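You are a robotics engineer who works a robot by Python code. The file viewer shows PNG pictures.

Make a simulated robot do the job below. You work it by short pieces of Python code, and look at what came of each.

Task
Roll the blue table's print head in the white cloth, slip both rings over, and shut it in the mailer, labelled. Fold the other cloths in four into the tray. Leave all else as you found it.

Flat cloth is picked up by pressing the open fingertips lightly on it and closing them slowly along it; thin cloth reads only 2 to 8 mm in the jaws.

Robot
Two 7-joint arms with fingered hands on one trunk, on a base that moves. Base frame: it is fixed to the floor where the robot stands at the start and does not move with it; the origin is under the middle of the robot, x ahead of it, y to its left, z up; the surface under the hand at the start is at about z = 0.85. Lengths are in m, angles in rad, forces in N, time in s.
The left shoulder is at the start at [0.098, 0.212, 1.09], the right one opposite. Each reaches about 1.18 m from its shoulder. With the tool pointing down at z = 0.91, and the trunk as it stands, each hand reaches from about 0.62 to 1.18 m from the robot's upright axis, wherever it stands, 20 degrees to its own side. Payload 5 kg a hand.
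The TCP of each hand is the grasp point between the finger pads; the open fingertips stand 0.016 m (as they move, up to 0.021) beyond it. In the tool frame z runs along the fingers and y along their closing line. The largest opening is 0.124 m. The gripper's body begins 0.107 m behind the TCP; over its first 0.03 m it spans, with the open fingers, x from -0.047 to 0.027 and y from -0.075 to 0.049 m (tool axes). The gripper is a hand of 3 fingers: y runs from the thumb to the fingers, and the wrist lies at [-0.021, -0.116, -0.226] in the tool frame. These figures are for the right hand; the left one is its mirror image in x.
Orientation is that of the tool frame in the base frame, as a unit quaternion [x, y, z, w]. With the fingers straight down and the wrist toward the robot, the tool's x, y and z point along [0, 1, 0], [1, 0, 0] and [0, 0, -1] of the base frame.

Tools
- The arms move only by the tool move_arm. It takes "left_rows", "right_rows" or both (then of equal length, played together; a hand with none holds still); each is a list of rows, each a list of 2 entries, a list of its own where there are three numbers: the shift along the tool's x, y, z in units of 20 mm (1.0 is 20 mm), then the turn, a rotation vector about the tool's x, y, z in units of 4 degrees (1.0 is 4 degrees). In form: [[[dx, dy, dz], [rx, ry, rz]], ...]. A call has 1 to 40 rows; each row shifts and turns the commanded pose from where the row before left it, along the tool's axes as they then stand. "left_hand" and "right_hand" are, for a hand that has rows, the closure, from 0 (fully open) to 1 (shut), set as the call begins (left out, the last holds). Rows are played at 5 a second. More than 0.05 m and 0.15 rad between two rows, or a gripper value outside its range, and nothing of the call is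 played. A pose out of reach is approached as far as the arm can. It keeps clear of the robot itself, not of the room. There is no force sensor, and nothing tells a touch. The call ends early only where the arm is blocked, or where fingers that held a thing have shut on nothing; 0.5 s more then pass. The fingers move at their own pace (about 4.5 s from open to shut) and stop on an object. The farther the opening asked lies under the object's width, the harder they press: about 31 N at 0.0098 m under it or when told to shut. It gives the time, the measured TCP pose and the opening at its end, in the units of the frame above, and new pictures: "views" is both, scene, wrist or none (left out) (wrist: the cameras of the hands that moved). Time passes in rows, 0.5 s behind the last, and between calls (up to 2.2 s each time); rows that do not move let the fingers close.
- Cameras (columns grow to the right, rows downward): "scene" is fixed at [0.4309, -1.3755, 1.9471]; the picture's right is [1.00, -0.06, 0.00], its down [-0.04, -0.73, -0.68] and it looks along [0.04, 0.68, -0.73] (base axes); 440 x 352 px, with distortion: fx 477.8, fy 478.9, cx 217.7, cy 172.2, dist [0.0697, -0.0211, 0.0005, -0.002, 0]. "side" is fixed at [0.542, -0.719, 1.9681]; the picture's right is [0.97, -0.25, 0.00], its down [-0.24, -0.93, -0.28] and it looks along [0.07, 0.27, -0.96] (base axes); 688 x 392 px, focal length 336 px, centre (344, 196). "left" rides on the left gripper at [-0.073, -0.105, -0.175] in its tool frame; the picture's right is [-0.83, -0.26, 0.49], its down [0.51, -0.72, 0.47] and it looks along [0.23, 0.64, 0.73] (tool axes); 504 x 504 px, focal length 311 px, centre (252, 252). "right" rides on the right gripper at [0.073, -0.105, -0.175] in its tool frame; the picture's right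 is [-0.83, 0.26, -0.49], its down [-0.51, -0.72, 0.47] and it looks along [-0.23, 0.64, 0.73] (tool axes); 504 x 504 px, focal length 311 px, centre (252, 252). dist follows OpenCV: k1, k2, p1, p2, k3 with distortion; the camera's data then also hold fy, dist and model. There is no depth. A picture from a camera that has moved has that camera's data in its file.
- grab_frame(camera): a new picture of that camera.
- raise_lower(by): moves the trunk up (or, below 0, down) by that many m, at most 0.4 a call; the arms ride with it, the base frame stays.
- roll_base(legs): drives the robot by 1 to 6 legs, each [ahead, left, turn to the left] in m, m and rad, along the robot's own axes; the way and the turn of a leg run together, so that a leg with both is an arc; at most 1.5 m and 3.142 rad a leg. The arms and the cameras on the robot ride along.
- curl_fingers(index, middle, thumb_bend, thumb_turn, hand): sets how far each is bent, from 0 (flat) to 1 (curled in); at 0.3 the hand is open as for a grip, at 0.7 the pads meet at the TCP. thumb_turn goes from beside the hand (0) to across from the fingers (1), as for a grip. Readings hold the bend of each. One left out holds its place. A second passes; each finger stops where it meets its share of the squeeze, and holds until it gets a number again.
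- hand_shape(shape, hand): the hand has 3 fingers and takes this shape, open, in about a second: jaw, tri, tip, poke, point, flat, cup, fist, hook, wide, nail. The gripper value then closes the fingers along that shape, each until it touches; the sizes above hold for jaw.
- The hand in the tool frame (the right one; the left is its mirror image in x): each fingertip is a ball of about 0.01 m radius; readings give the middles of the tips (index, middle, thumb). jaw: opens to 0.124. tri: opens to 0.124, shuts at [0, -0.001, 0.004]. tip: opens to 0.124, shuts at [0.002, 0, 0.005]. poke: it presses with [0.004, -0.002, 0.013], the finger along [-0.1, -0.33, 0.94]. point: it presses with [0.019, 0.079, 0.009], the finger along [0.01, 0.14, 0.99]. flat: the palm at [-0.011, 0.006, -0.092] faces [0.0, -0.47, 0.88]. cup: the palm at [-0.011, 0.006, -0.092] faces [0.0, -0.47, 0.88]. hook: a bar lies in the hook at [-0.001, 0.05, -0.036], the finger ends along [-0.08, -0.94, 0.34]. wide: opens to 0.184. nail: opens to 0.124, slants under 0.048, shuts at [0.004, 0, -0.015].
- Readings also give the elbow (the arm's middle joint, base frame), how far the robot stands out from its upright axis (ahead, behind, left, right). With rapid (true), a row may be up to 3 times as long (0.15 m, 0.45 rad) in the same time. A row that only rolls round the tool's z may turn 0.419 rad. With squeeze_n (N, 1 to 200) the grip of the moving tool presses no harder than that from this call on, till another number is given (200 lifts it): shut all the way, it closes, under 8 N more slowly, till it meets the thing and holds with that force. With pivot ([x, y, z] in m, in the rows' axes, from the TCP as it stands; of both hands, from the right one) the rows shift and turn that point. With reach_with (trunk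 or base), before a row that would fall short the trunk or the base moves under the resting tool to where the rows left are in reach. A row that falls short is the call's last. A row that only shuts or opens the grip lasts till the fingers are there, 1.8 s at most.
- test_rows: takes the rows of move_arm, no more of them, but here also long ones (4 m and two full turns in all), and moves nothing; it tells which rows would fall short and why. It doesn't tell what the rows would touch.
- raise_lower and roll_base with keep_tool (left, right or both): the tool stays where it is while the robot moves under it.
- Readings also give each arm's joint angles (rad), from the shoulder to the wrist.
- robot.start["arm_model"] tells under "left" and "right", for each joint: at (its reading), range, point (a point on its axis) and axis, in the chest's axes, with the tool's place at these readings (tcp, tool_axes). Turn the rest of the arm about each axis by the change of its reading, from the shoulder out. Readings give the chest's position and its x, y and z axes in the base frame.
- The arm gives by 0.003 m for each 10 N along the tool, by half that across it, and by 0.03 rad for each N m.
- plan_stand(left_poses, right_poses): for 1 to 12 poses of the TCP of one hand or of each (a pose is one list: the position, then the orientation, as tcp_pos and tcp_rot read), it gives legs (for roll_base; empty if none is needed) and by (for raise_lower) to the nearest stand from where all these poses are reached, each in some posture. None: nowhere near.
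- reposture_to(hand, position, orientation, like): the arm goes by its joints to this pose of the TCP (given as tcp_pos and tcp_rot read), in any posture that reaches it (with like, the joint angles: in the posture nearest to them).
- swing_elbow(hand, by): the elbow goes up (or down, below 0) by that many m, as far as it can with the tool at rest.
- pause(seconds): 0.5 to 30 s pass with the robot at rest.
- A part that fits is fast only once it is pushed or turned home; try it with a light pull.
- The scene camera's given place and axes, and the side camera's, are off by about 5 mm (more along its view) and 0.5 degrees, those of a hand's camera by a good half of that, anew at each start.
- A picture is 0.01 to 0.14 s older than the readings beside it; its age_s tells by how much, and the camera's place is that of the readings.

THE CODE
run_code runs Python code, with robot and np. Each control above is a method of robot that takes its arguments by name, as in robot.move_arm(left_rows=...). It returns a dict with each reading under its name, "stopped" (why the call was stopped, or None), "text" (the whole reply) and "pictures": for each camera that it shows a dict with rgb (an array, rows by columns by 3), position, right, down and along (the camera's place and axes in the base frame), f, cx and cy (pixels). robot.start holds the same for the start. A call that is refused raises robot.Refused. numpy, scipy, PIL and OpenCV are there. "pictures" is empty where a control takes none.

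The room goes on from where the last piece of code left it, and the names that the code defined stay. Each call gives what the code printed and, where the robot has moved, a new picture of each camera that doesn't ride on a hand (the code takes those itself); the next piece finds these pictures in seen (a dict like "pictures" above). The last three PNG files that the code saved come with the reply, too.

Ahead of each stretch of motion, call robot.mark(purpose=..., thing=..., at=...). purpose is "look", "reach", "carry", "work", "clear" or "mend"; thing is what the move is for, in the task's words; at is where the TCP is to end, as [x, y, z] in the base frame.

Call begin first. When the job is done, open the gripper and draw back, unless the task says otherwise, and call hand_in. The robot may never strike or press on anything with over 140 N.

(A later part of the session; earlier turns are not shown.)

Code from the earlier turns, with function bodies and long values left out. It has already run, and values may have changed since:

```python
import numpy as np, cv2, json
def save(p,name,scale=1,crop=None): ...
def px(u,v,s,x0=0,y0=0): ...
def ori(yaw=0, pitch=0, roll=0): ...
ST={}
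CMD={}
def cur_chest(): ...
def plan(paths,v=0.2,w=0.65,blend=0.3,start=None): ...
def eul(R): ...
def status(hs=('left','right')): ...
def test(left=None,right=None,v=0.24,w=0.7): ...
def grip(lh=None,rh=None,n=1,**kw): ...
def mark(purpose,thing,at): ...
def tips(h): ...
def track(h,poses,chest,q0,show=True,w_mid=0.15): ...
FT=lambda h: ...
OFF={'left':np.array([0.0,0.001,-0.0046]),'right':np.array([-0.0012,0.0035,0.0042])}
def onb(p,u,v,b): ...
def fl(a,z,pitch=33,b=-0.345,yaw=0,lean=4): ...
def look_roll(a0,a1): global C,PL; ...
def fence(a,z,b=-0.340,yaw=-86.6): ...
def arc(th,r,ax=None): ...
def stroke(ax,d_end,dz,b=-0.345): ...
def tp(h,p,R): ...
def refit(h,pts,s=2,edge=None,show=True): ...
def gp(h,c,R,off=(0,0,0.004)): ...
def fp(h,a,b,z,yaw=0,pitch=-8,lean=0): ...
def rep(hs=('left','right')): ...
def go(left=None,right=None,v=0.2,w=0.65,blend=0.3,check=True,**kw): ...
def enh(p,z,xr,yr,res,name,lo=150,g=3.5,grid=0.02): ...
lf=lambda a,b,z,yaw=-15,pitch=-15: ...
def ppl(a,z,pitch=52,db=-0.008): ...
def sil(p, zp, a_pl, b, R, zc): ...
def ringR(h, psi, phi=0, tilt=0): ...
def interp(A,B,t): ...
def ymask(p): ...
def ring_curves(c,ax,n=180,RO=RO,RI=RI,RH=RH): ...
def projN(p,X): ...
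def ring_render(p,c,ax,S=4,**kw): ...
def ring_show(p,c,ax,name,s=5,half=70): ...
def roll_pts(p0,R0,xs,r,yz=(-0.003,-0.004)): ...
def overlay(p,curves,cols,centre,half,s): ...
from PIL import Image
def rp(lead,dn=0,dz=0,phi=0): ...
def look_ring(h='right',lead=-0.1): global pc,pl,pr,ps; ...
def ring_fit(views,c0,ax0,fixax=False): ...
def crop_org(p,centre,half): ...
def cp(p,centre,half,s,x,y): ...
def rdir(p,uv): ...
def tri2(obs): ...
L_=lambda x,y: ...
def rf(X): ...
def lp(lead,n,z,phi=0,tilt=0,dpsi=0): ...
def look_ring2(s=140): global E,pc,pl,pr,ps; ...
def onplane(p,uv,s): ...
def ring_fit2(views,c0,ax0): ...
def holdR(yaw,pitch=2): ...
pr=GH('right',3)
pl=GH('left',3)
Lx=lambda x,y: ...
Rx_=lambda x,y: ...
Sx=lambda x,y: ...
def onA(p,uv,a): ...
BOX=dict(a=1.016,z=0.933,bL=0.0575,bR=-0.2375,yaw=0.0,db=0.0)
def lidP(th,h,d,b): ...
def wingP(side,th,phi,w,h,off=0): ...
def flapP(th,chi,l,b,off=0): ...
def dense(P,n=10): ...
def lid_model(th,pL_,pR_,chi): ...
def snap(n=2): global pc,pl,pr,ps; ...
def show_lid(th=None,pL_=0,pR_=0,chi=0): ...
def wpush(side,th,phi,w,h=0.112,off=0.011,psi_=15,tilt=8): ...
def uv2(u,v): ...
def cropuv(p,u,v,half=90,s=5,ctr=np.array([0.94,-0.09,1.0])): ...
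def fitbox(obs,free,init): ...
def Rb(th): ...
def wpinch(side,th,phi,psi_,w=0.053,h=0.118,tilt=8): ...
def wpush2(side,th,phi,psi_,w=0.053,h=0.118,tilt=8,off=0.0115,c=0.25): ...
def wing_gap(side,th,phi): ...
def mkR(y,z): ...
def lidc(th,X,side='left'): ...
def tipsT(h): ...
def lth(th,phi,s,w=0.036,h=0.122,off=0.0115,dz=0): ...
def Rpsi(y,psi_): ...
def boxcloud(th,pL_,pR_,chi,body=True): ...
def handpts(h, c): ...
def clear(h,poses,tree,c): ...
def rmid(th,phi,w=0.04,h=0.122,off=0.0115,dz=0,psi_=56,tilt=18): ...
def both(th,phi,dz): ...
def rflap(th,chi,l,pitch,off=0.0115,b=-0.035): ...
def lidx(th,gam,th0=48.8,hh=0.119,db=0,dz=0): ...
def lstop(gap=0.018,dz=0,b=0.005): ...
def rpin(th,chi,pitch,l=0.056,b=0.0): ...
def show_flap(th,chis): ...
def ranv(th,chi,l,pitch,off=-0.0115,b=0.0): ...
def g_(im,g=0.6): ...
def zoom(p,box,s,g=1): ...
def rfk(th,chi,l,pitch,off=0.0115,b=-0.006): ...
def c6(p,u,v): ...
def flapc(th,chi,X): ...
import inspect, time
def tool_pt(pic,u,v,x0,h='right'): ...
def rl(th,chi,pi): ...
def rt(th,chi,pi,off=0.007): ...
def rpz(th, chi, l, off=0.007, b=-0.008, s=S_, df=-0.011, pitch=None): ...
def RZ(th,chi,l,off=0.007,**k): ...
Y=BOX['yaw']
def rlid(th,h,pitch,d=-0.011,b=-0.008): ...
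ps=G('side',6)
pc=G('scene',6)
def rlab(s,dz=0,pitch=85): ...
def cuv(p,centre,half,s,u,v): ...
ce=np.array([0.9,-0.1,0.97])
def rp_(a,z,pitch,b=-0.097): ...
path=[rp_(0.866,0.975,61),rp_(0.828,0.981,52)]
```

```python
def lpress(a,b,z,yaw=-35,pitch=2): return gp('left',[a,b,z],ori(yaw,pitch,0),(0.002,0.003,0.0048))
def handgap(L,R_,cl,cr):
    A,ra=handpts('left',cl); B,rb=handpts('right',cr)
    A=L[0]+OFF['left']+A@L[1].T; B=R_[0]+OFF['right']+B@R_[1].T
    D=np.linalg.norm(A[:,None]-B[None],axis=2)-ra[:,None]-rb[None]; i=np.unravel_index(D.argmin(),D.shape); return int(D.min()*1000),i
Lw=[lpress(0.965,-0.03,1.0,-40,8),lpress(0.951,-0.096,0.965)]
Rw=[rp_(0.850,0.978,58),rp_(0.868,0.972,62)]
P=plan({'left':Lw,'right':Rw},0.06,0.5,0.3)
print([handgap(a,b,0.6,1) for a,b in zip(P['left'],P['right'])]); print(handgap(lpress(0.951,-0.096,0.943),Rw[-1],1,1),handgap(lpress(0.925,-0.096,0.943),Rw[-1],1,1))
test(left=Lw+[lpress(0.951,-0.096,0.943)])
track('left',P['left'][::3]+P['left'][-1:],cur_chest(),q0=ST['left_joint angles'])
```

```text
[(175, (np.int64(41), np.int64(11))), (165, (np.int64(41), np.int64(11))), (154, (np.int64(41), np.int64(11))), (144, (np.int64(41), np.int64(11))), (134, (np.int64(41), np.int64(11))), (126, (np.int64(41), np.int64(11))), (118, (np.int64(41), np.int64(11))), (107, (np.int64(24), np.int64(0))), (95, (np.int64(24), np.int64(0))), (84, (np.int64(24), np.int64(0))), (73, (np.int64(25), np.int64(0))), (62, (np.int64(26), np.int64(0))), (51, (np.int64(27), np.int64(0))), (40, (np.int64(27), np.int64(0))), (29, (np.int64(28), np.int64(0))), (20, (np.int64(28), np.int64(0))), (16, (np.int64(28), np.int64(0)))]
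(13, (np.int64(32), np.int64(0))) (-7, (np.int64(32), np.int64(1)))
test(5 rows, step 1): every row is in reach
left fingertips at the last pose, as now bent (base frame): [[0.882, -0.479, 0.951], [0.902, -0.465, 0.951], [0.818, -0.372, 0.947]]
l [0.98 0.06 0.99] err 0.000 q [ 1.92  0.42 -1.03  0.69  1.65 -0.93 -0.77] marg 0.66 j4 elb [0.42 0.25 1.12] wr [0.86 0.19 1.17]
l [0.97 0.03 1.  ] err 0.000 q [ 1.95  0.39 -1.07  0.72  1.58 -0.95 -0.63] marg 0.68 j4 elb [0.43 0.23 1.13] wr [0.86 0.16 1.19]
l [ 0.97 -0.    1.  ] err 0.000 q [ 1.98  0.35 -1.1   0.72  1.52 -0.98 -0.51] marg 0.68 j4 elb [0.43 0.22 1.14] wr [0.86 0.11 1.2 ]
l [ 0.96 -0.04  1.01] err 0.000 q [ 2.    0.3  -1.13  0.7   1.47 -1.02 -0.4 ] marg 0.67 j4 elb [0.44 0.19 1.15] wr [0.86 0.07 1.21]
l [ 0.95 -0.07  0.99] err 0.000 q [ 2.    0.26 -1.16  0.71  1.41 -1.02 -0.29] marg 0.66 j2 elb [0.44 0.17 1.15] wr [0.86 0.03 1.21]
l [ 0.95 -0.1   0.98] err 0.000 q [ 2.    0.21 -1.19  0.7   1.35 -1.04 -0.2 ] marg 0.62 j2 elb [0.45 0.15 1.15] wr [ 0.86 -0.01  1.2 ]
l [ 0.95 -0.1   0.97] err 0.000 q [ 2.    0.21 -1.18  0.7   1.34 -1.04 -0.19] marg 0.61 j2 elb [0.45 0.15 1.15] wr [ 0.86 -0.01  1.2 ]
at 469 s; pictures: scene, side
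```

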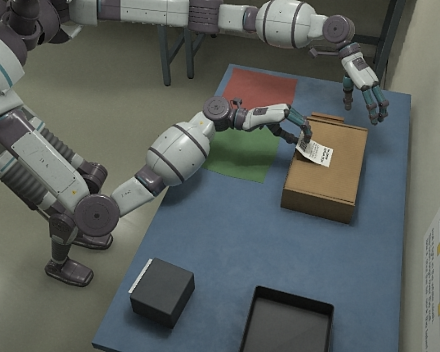

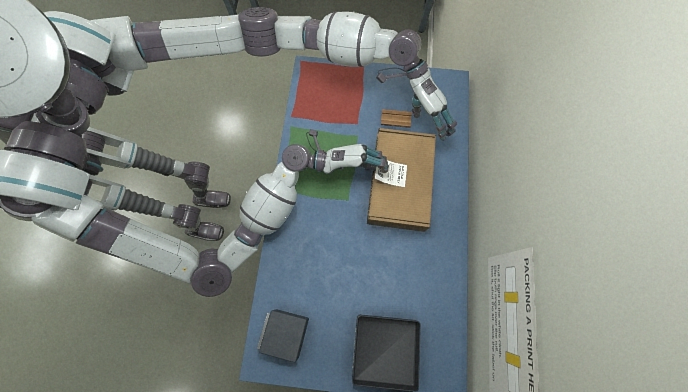

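```python
mark('mend','label',rp_(0.868,0.972,62)[0])
grip(lh=1.0,rh=1.0,n=1,quiet=True) if False else None
L0=CMD['left']; Lh=lpress(0.955,-0.096,0.968,-42,4)
Lw=[interp(L0,lpress(0.965,-0.03,1.0,-44,8),0.25),lpress(0.966,-0.01,1.0,-44,8),lpress(0.96,-0.06,0.99,-43,6),Lh]
Rw=[rp_(0.830,0.981,55),rp_(0.858,1.0,64),rp_(0.882,0.996,65),rp_(0.868,0.972,62)]
go(left=Lw,right=Rw,v=[0.035,0.05,0.05,0.05],w=0.4,lh=1.0,rh=1.0)
print(tipsT('left'),tipsT('right'))
snap(3)
Image.fromarray(np.hstack([overlay(pc,[],[],ce,45,10),overlay(ps,[],[],ce,45,10)])).save('a.png')
save(pr,'b.png',2); save(pl,'c.png',2)
```

```text
rows 21 t 473.6
left tcp [ 0.9512 -0.0989  0.9792] z=[ 0.05 -0.05 -1.  ] y=[ 0.74 -0.67  0.07] err mm [ 0.1 -0.7  1.6] deg 0.3 w 0.0 q [2.019, 0.199, -1.22, 0.628, 1.508, -1.016, -0.394] elb [0.45 0.14 1.16]
right tcp [ 0.8653 -0.1011  0.968 ] z=[ 0.88 -0.03 -0.46] y=[ 0.46 -0.01  0.89] err mm [-0.2 -0.2 -0.9] deg 0.3 w 0.0006 q [1.391, 0.298, -0.997, 1.541, -0.752, -0.963, 1.403] elb [ 0.34 -0.45  0.89]
[[-0.0089  0.006   0.0054]
 [ 0.015   0.0037  0.0042]
 [ 0.0004 -0.0095  0.003 ]] [[ 0.0083  0.0029  0.0034]
 [-0.0149  0.0062  0.0037]
 [ 0.0015 -0.012   0.0035]]
at 474 s; pictures: scene, side, a.png, b.png, c.png
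```

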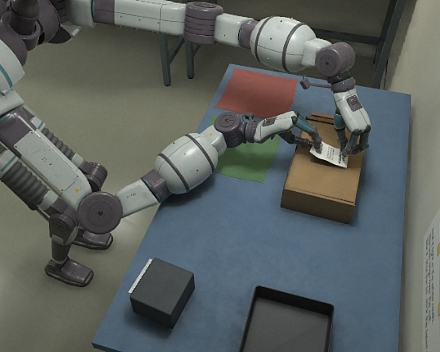

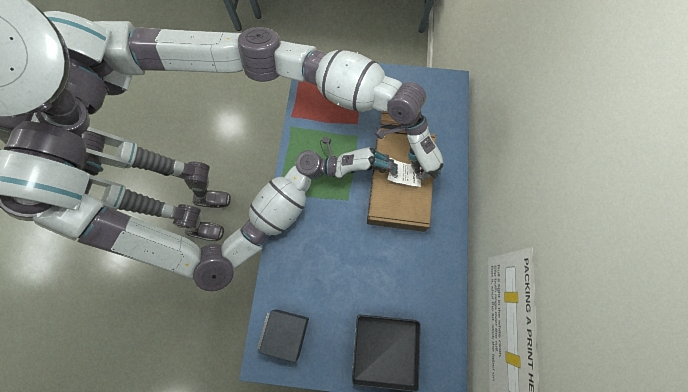

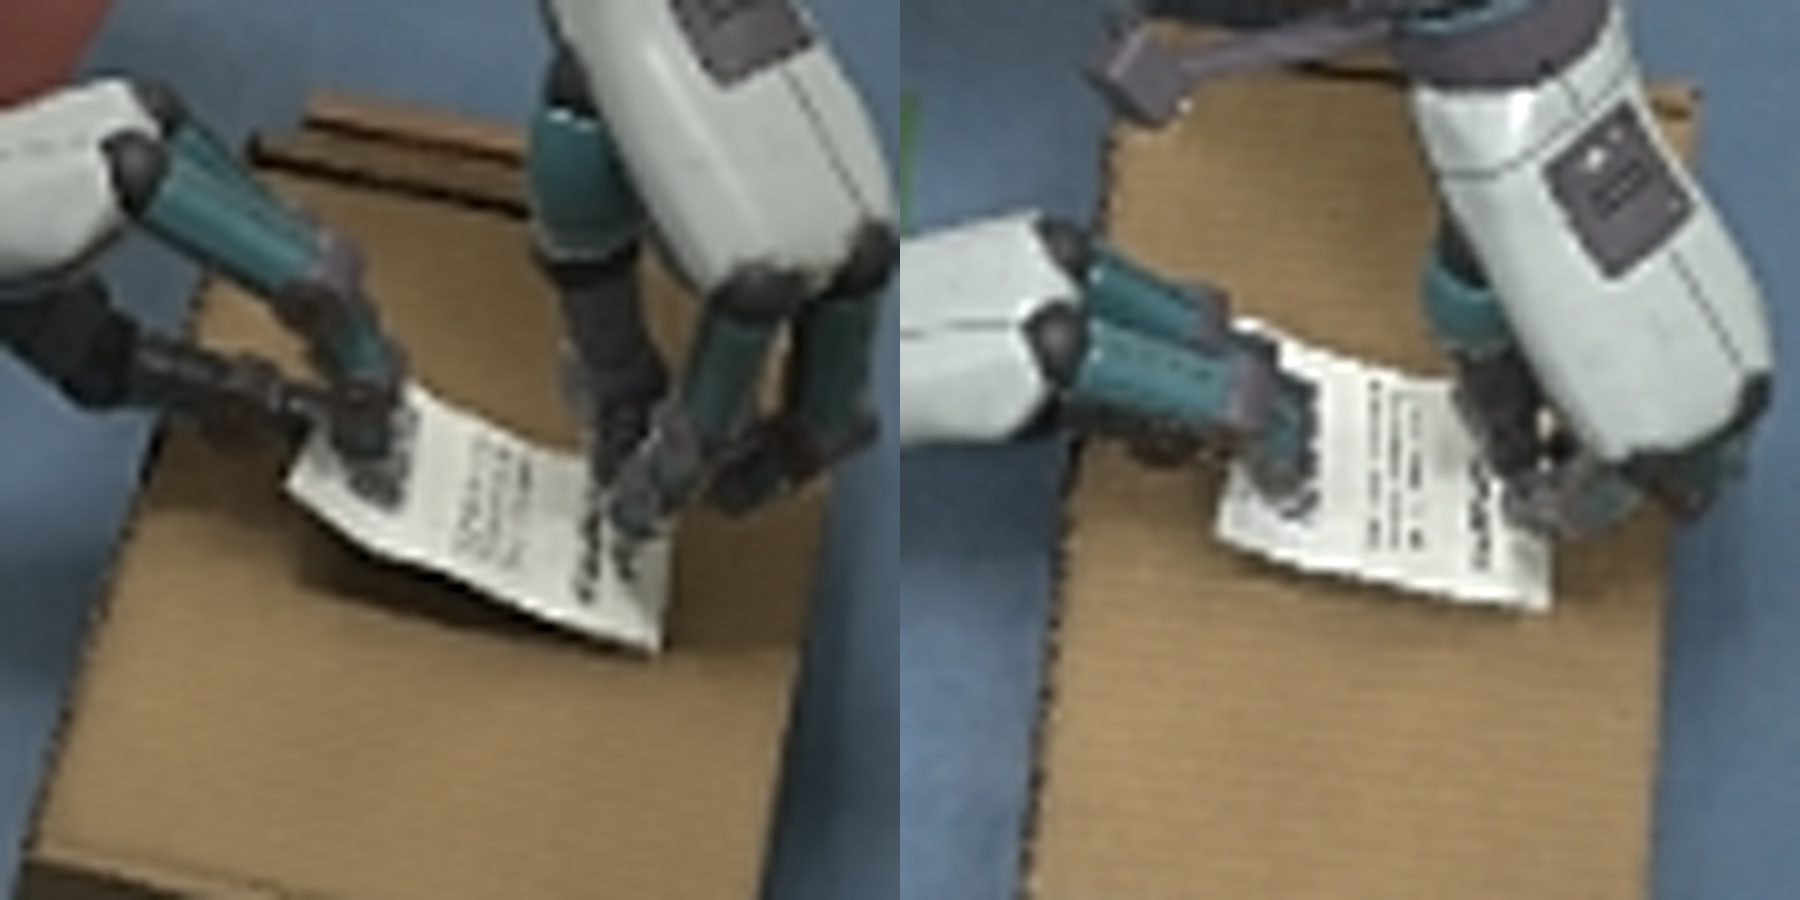

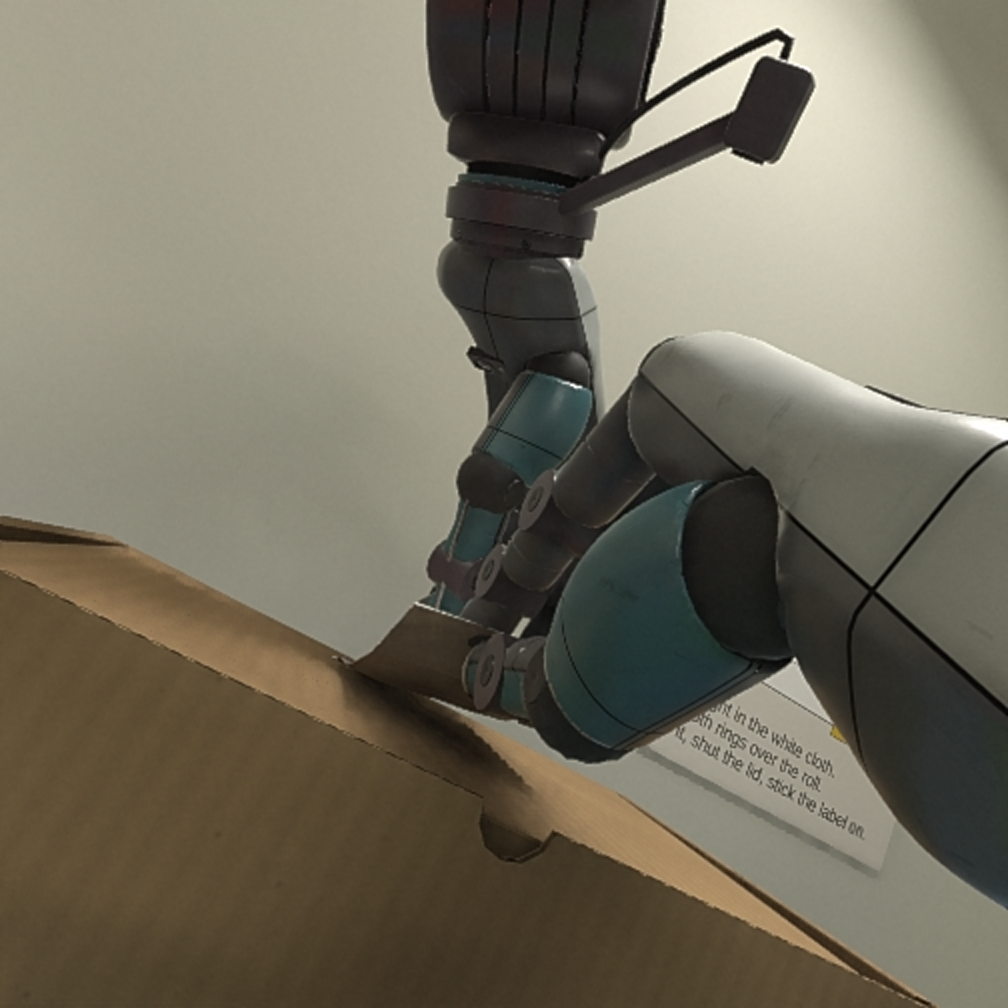

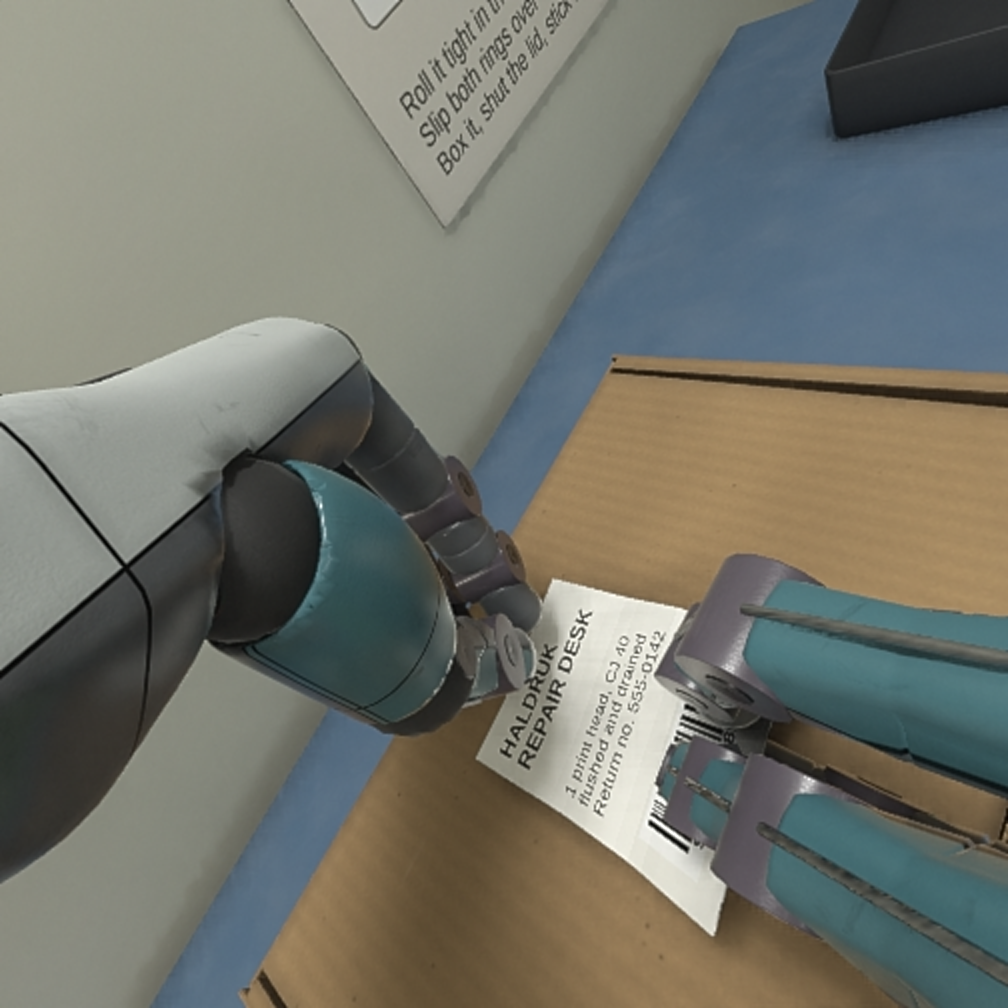

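```python
g=lpress(0.951,-0.094,0.9425,-42,4)
mark('work','label',g[0])
go(left=[g],v=0.04)
print(tipsT('left'),tips('left')+OFF['left'])
snap(3)
Image.fromarray(np.hstack([overlay(pc,[],[],ce,45,10),overlay(ps,[],[],ce,45,10)])).save('a.png')
save(pr,'b.png',2); save(pl,'c.png',2)
```

```text
rows 5 t 475.0
left tcp [ 0.9474 -0.0972  0.9551] z=[ 0.05 -0.05 -1.  ] y=[ 0.74 -0.67  0.07] err mm [ 0.2 -0.9  3. ] deg 0.3 w 0.0 q [1.984, 0.215, -1.218, 0.661, 1.492, -0.993, -0.386] elb [0.45 0.15 1.14]
[[-0.0077  0.0054  0.005 ]
 [ 0.015   0.0037  0.0042]
 [-0.0002 -0.0074  0.0023]] [[ 0.94650945 -0.10374586  0.94553687]
 [ 0.96037301 -0.08568284  0.94612781]
 [ 0.94187977 -0.08949947  0.947265  ]]
at 475 s; pictures: scene, side, a.png, b.png, c.png
```

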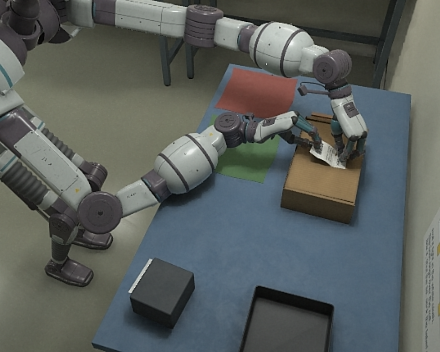

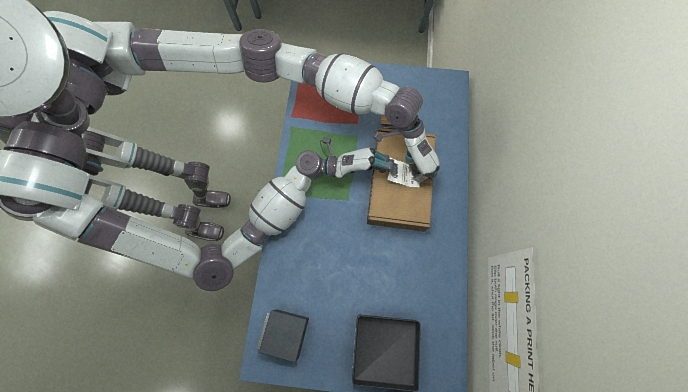

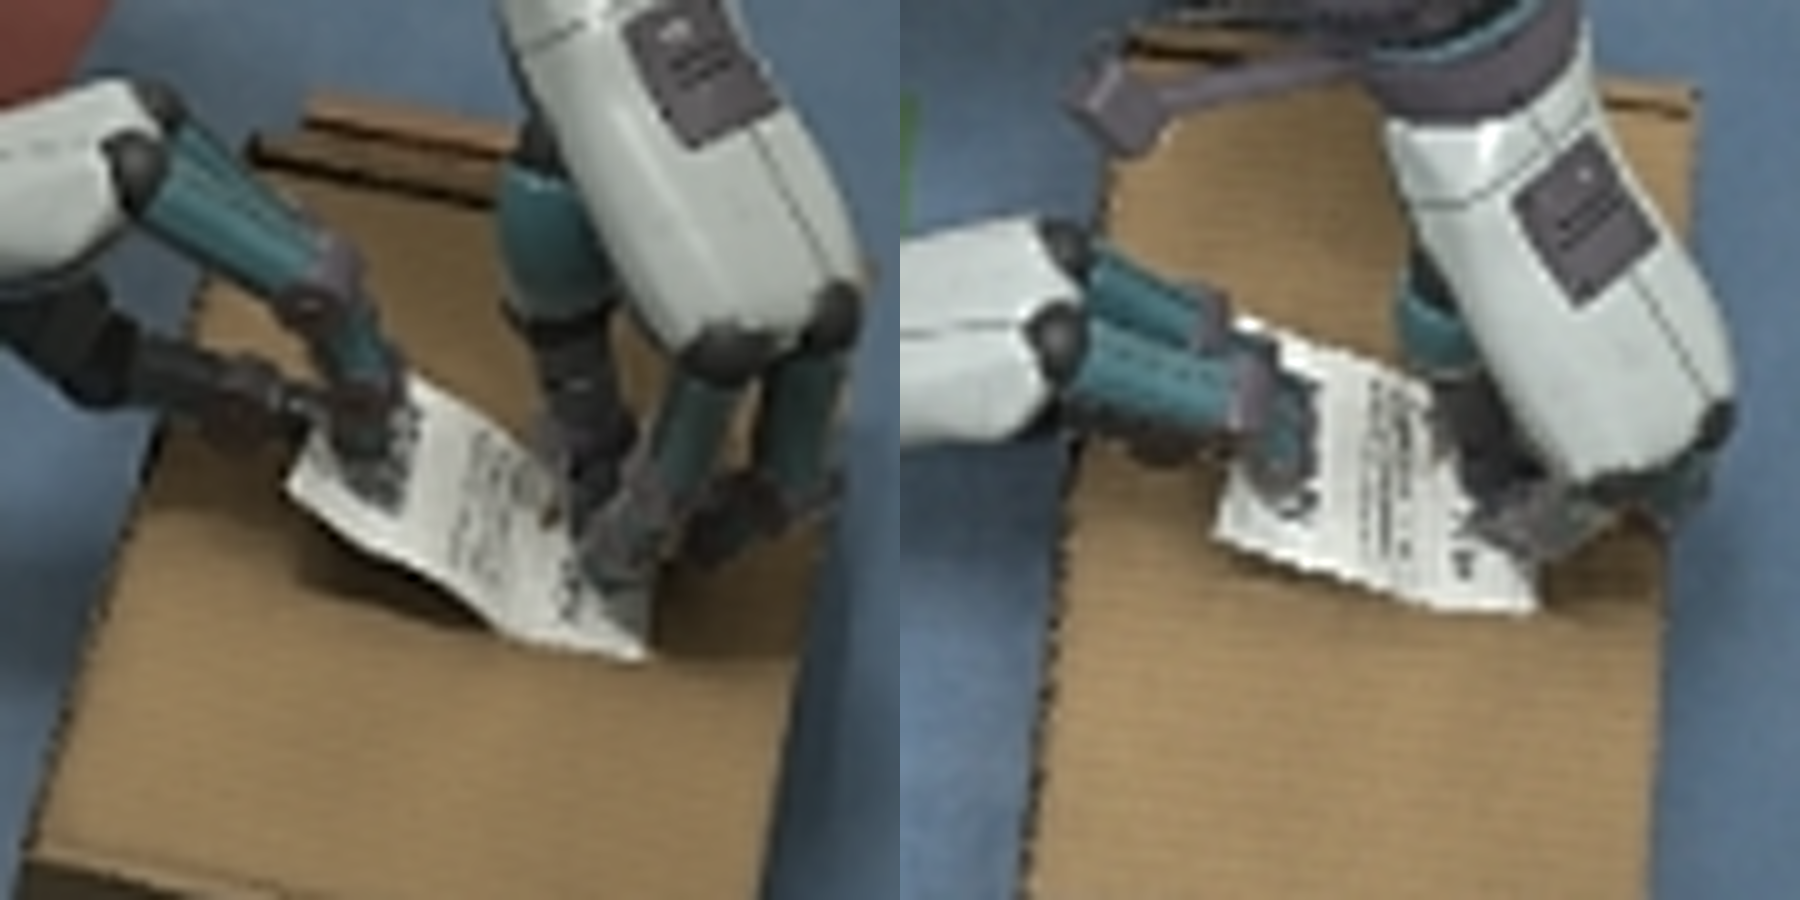

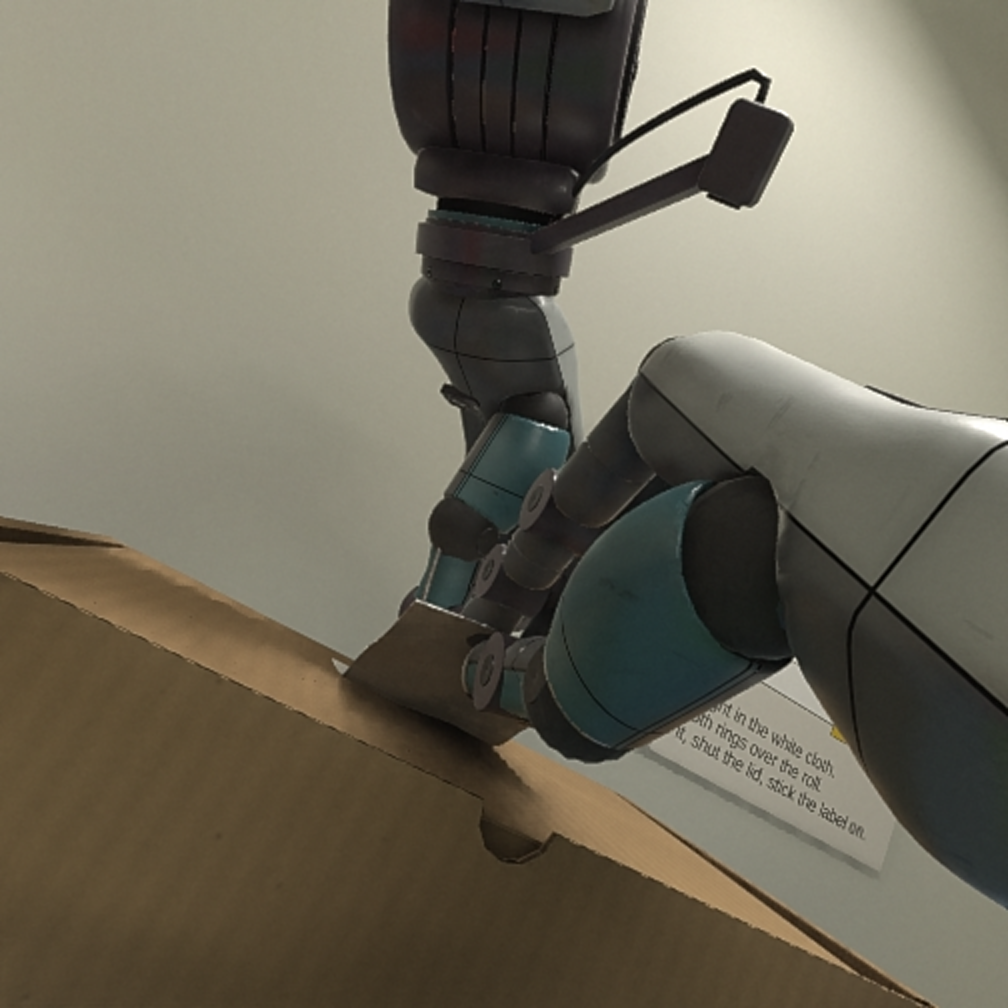

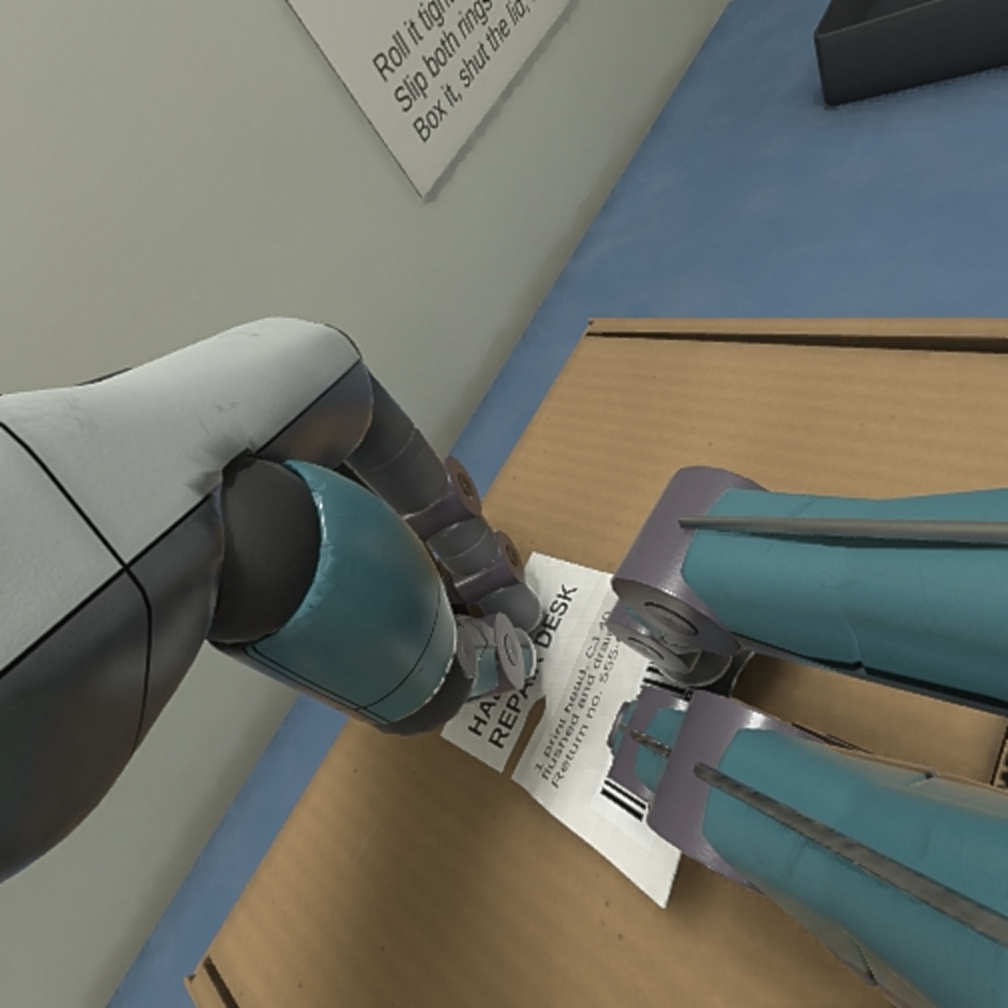

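```python
path=[rp_(0.866,0.975,60),rp_(0.828,0.978,50)]
mark('clear','label',path[-1][0])
go(right=path,v=[0.007,0.04],rh=0.86)
status(('left',))
snap(3)
Image.fromarray(np.hstack([overlay(pc,[],[],ce,45,10),overlay(ps,[],[],ce,45,10)])).save('a.png')
save(pr,'b.png',2); save(pl,'c.png',2)
```

```text
rows 9 t 477.2
right tcp [ 0.8259 -0.1004  0.9756] z=[ 0.77 -0.02 -0.64] y=[ 0.64 -0.02  0.77] err mm [-0.1  0.5  0. ] deg 0.3 w 0.0212 q [1.412, 0.326, -0.972, 1.691, -0.422, -1.121, 1.168] elb [ 0.34 -0.47  0.91]
left tcp [ 0.9472 -0.097   0.954 ] z=[ 0.05 -0.05 -1.  ] y=[ 0.74 -0.67  0.07] err mm [ 0.  -0.7  1.9] deg 0.2 w 0.0 q [1.984, 0.215, -1.218, 0.66, 1.492, -0.993, -0.386] elb [0.45 0.15 1.14]
at 477 s; pictures: scene, side, a.png, b.png, c.png
```

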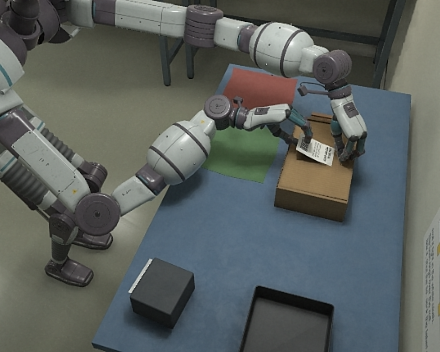

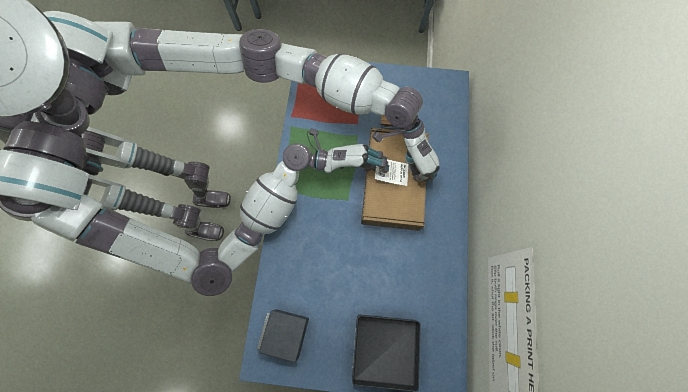

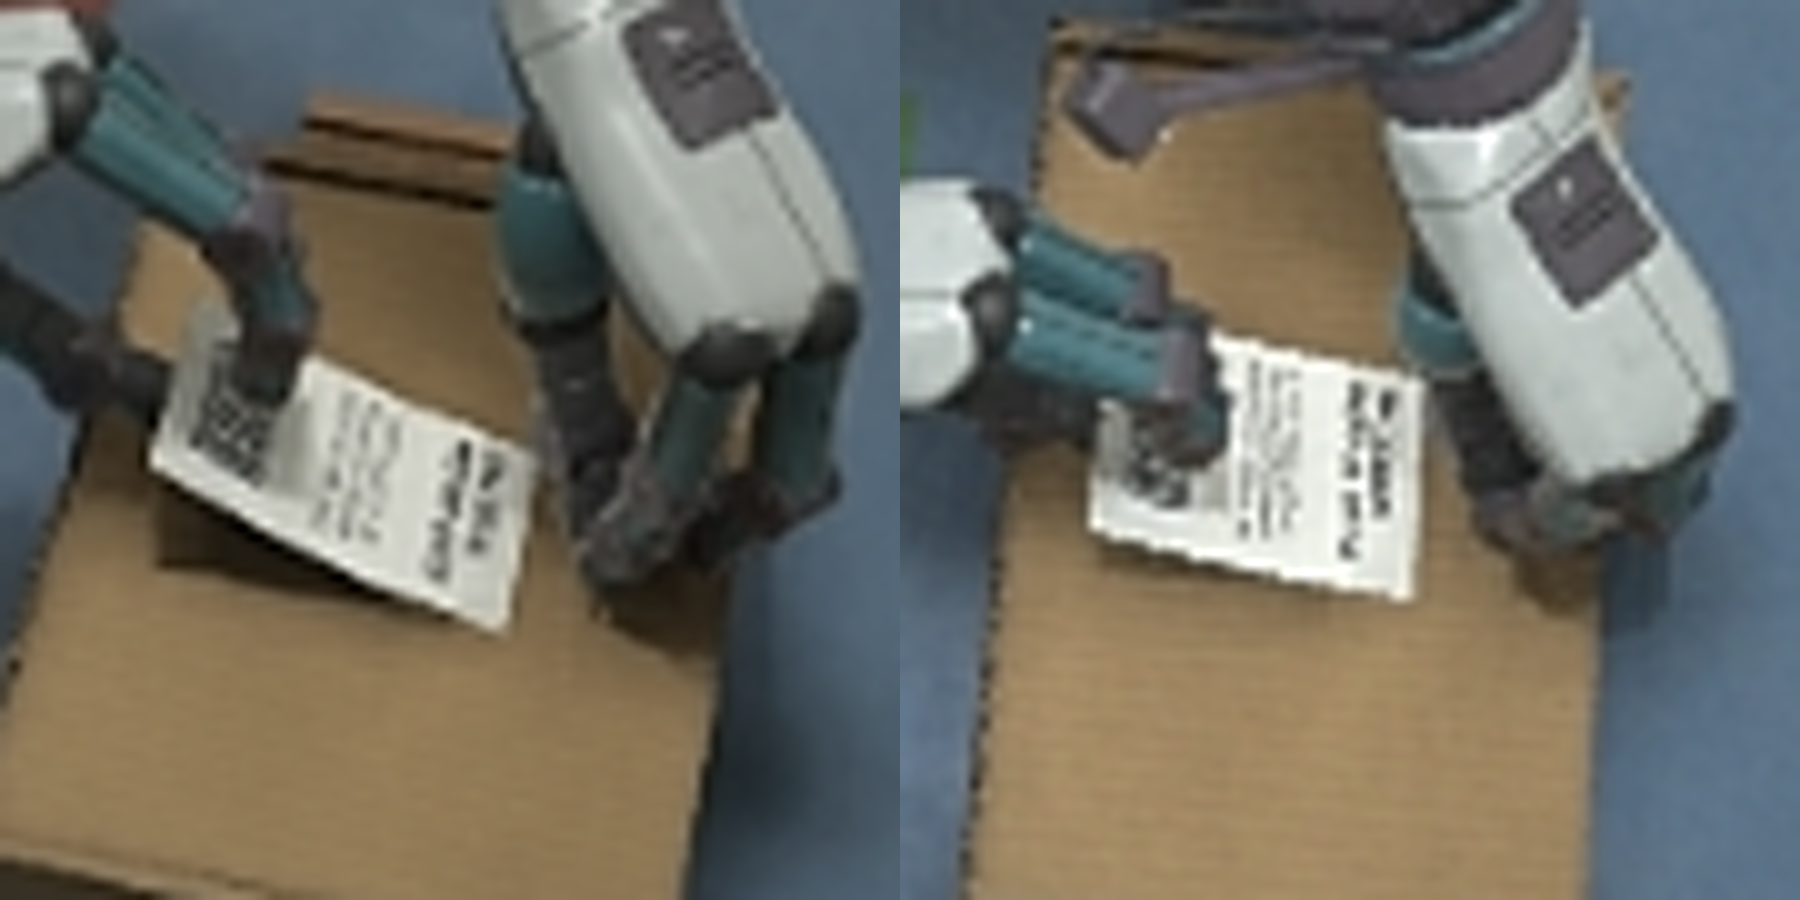

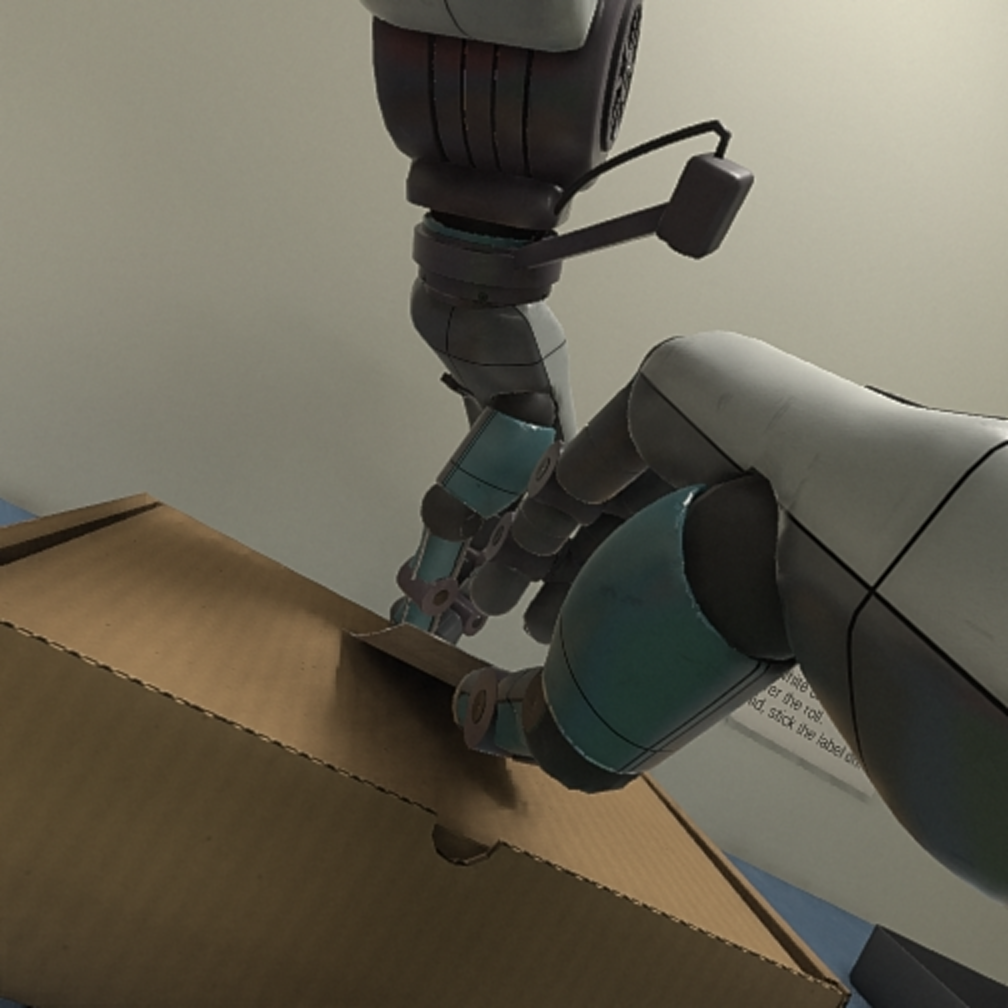

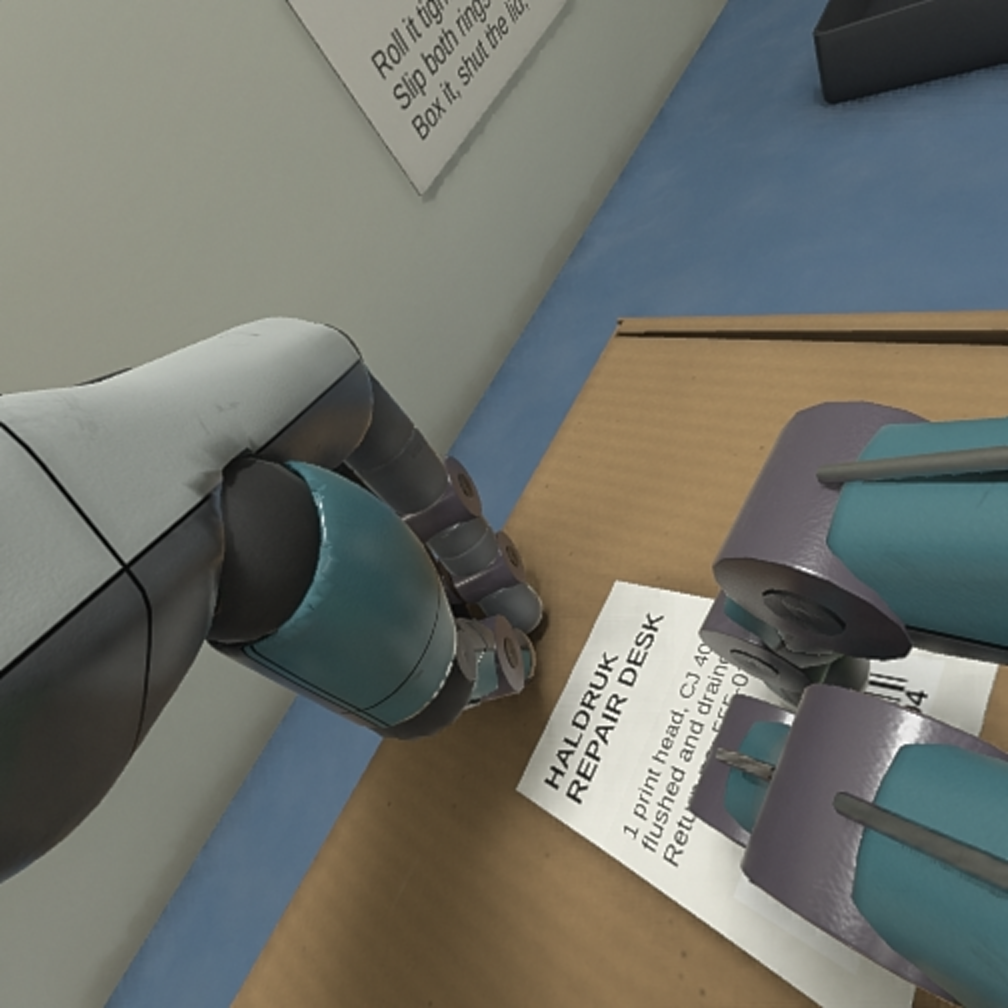

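```python
snap(4)
Image.fromarray(np.array(zoom(pr,(160,290,290,390),12,0.55))).save('b.png')
for n,a,b in[('FL',(537,457),(527,378)),('FR',(505,633),(515,600)),('NR',(150,463),(187,527))]:
    print(n,tri2([(pc,cuv(pc,ce,45,10,*a)),(ps,cuv(ps,ce,45,10,*b))]))
print(tips('right')+OFF['right'])
B0=dict(BOX); BOX['a']=B0['a']-0.022
show_flap(90,(90,)); BOX.update(B0)
Image.fromarray(np.array(zoom(pr,(160,290,290,390),12,0.55))).save('b.png')
```

```text
FL (array([ 0.92349771, -0.05438761,  0.93334358]), [0.8, 0.8])
FR (array([ 0.9236577 , -0.13275778,  0.936051  ]), [0.3, 0.3])
NR (array([ 0.81463537, -0.13177594,  0.97296139]), [0.4, 0.4])
[[ 0.84040472 -0.08598669  0.99094962]
 [ 0.83923001 -0.11016213  0.99104068]
 [ 0.8137864  -0.09476399  0.96147431]]
at 477 s; pictures: a.png, c.png, b.png
```

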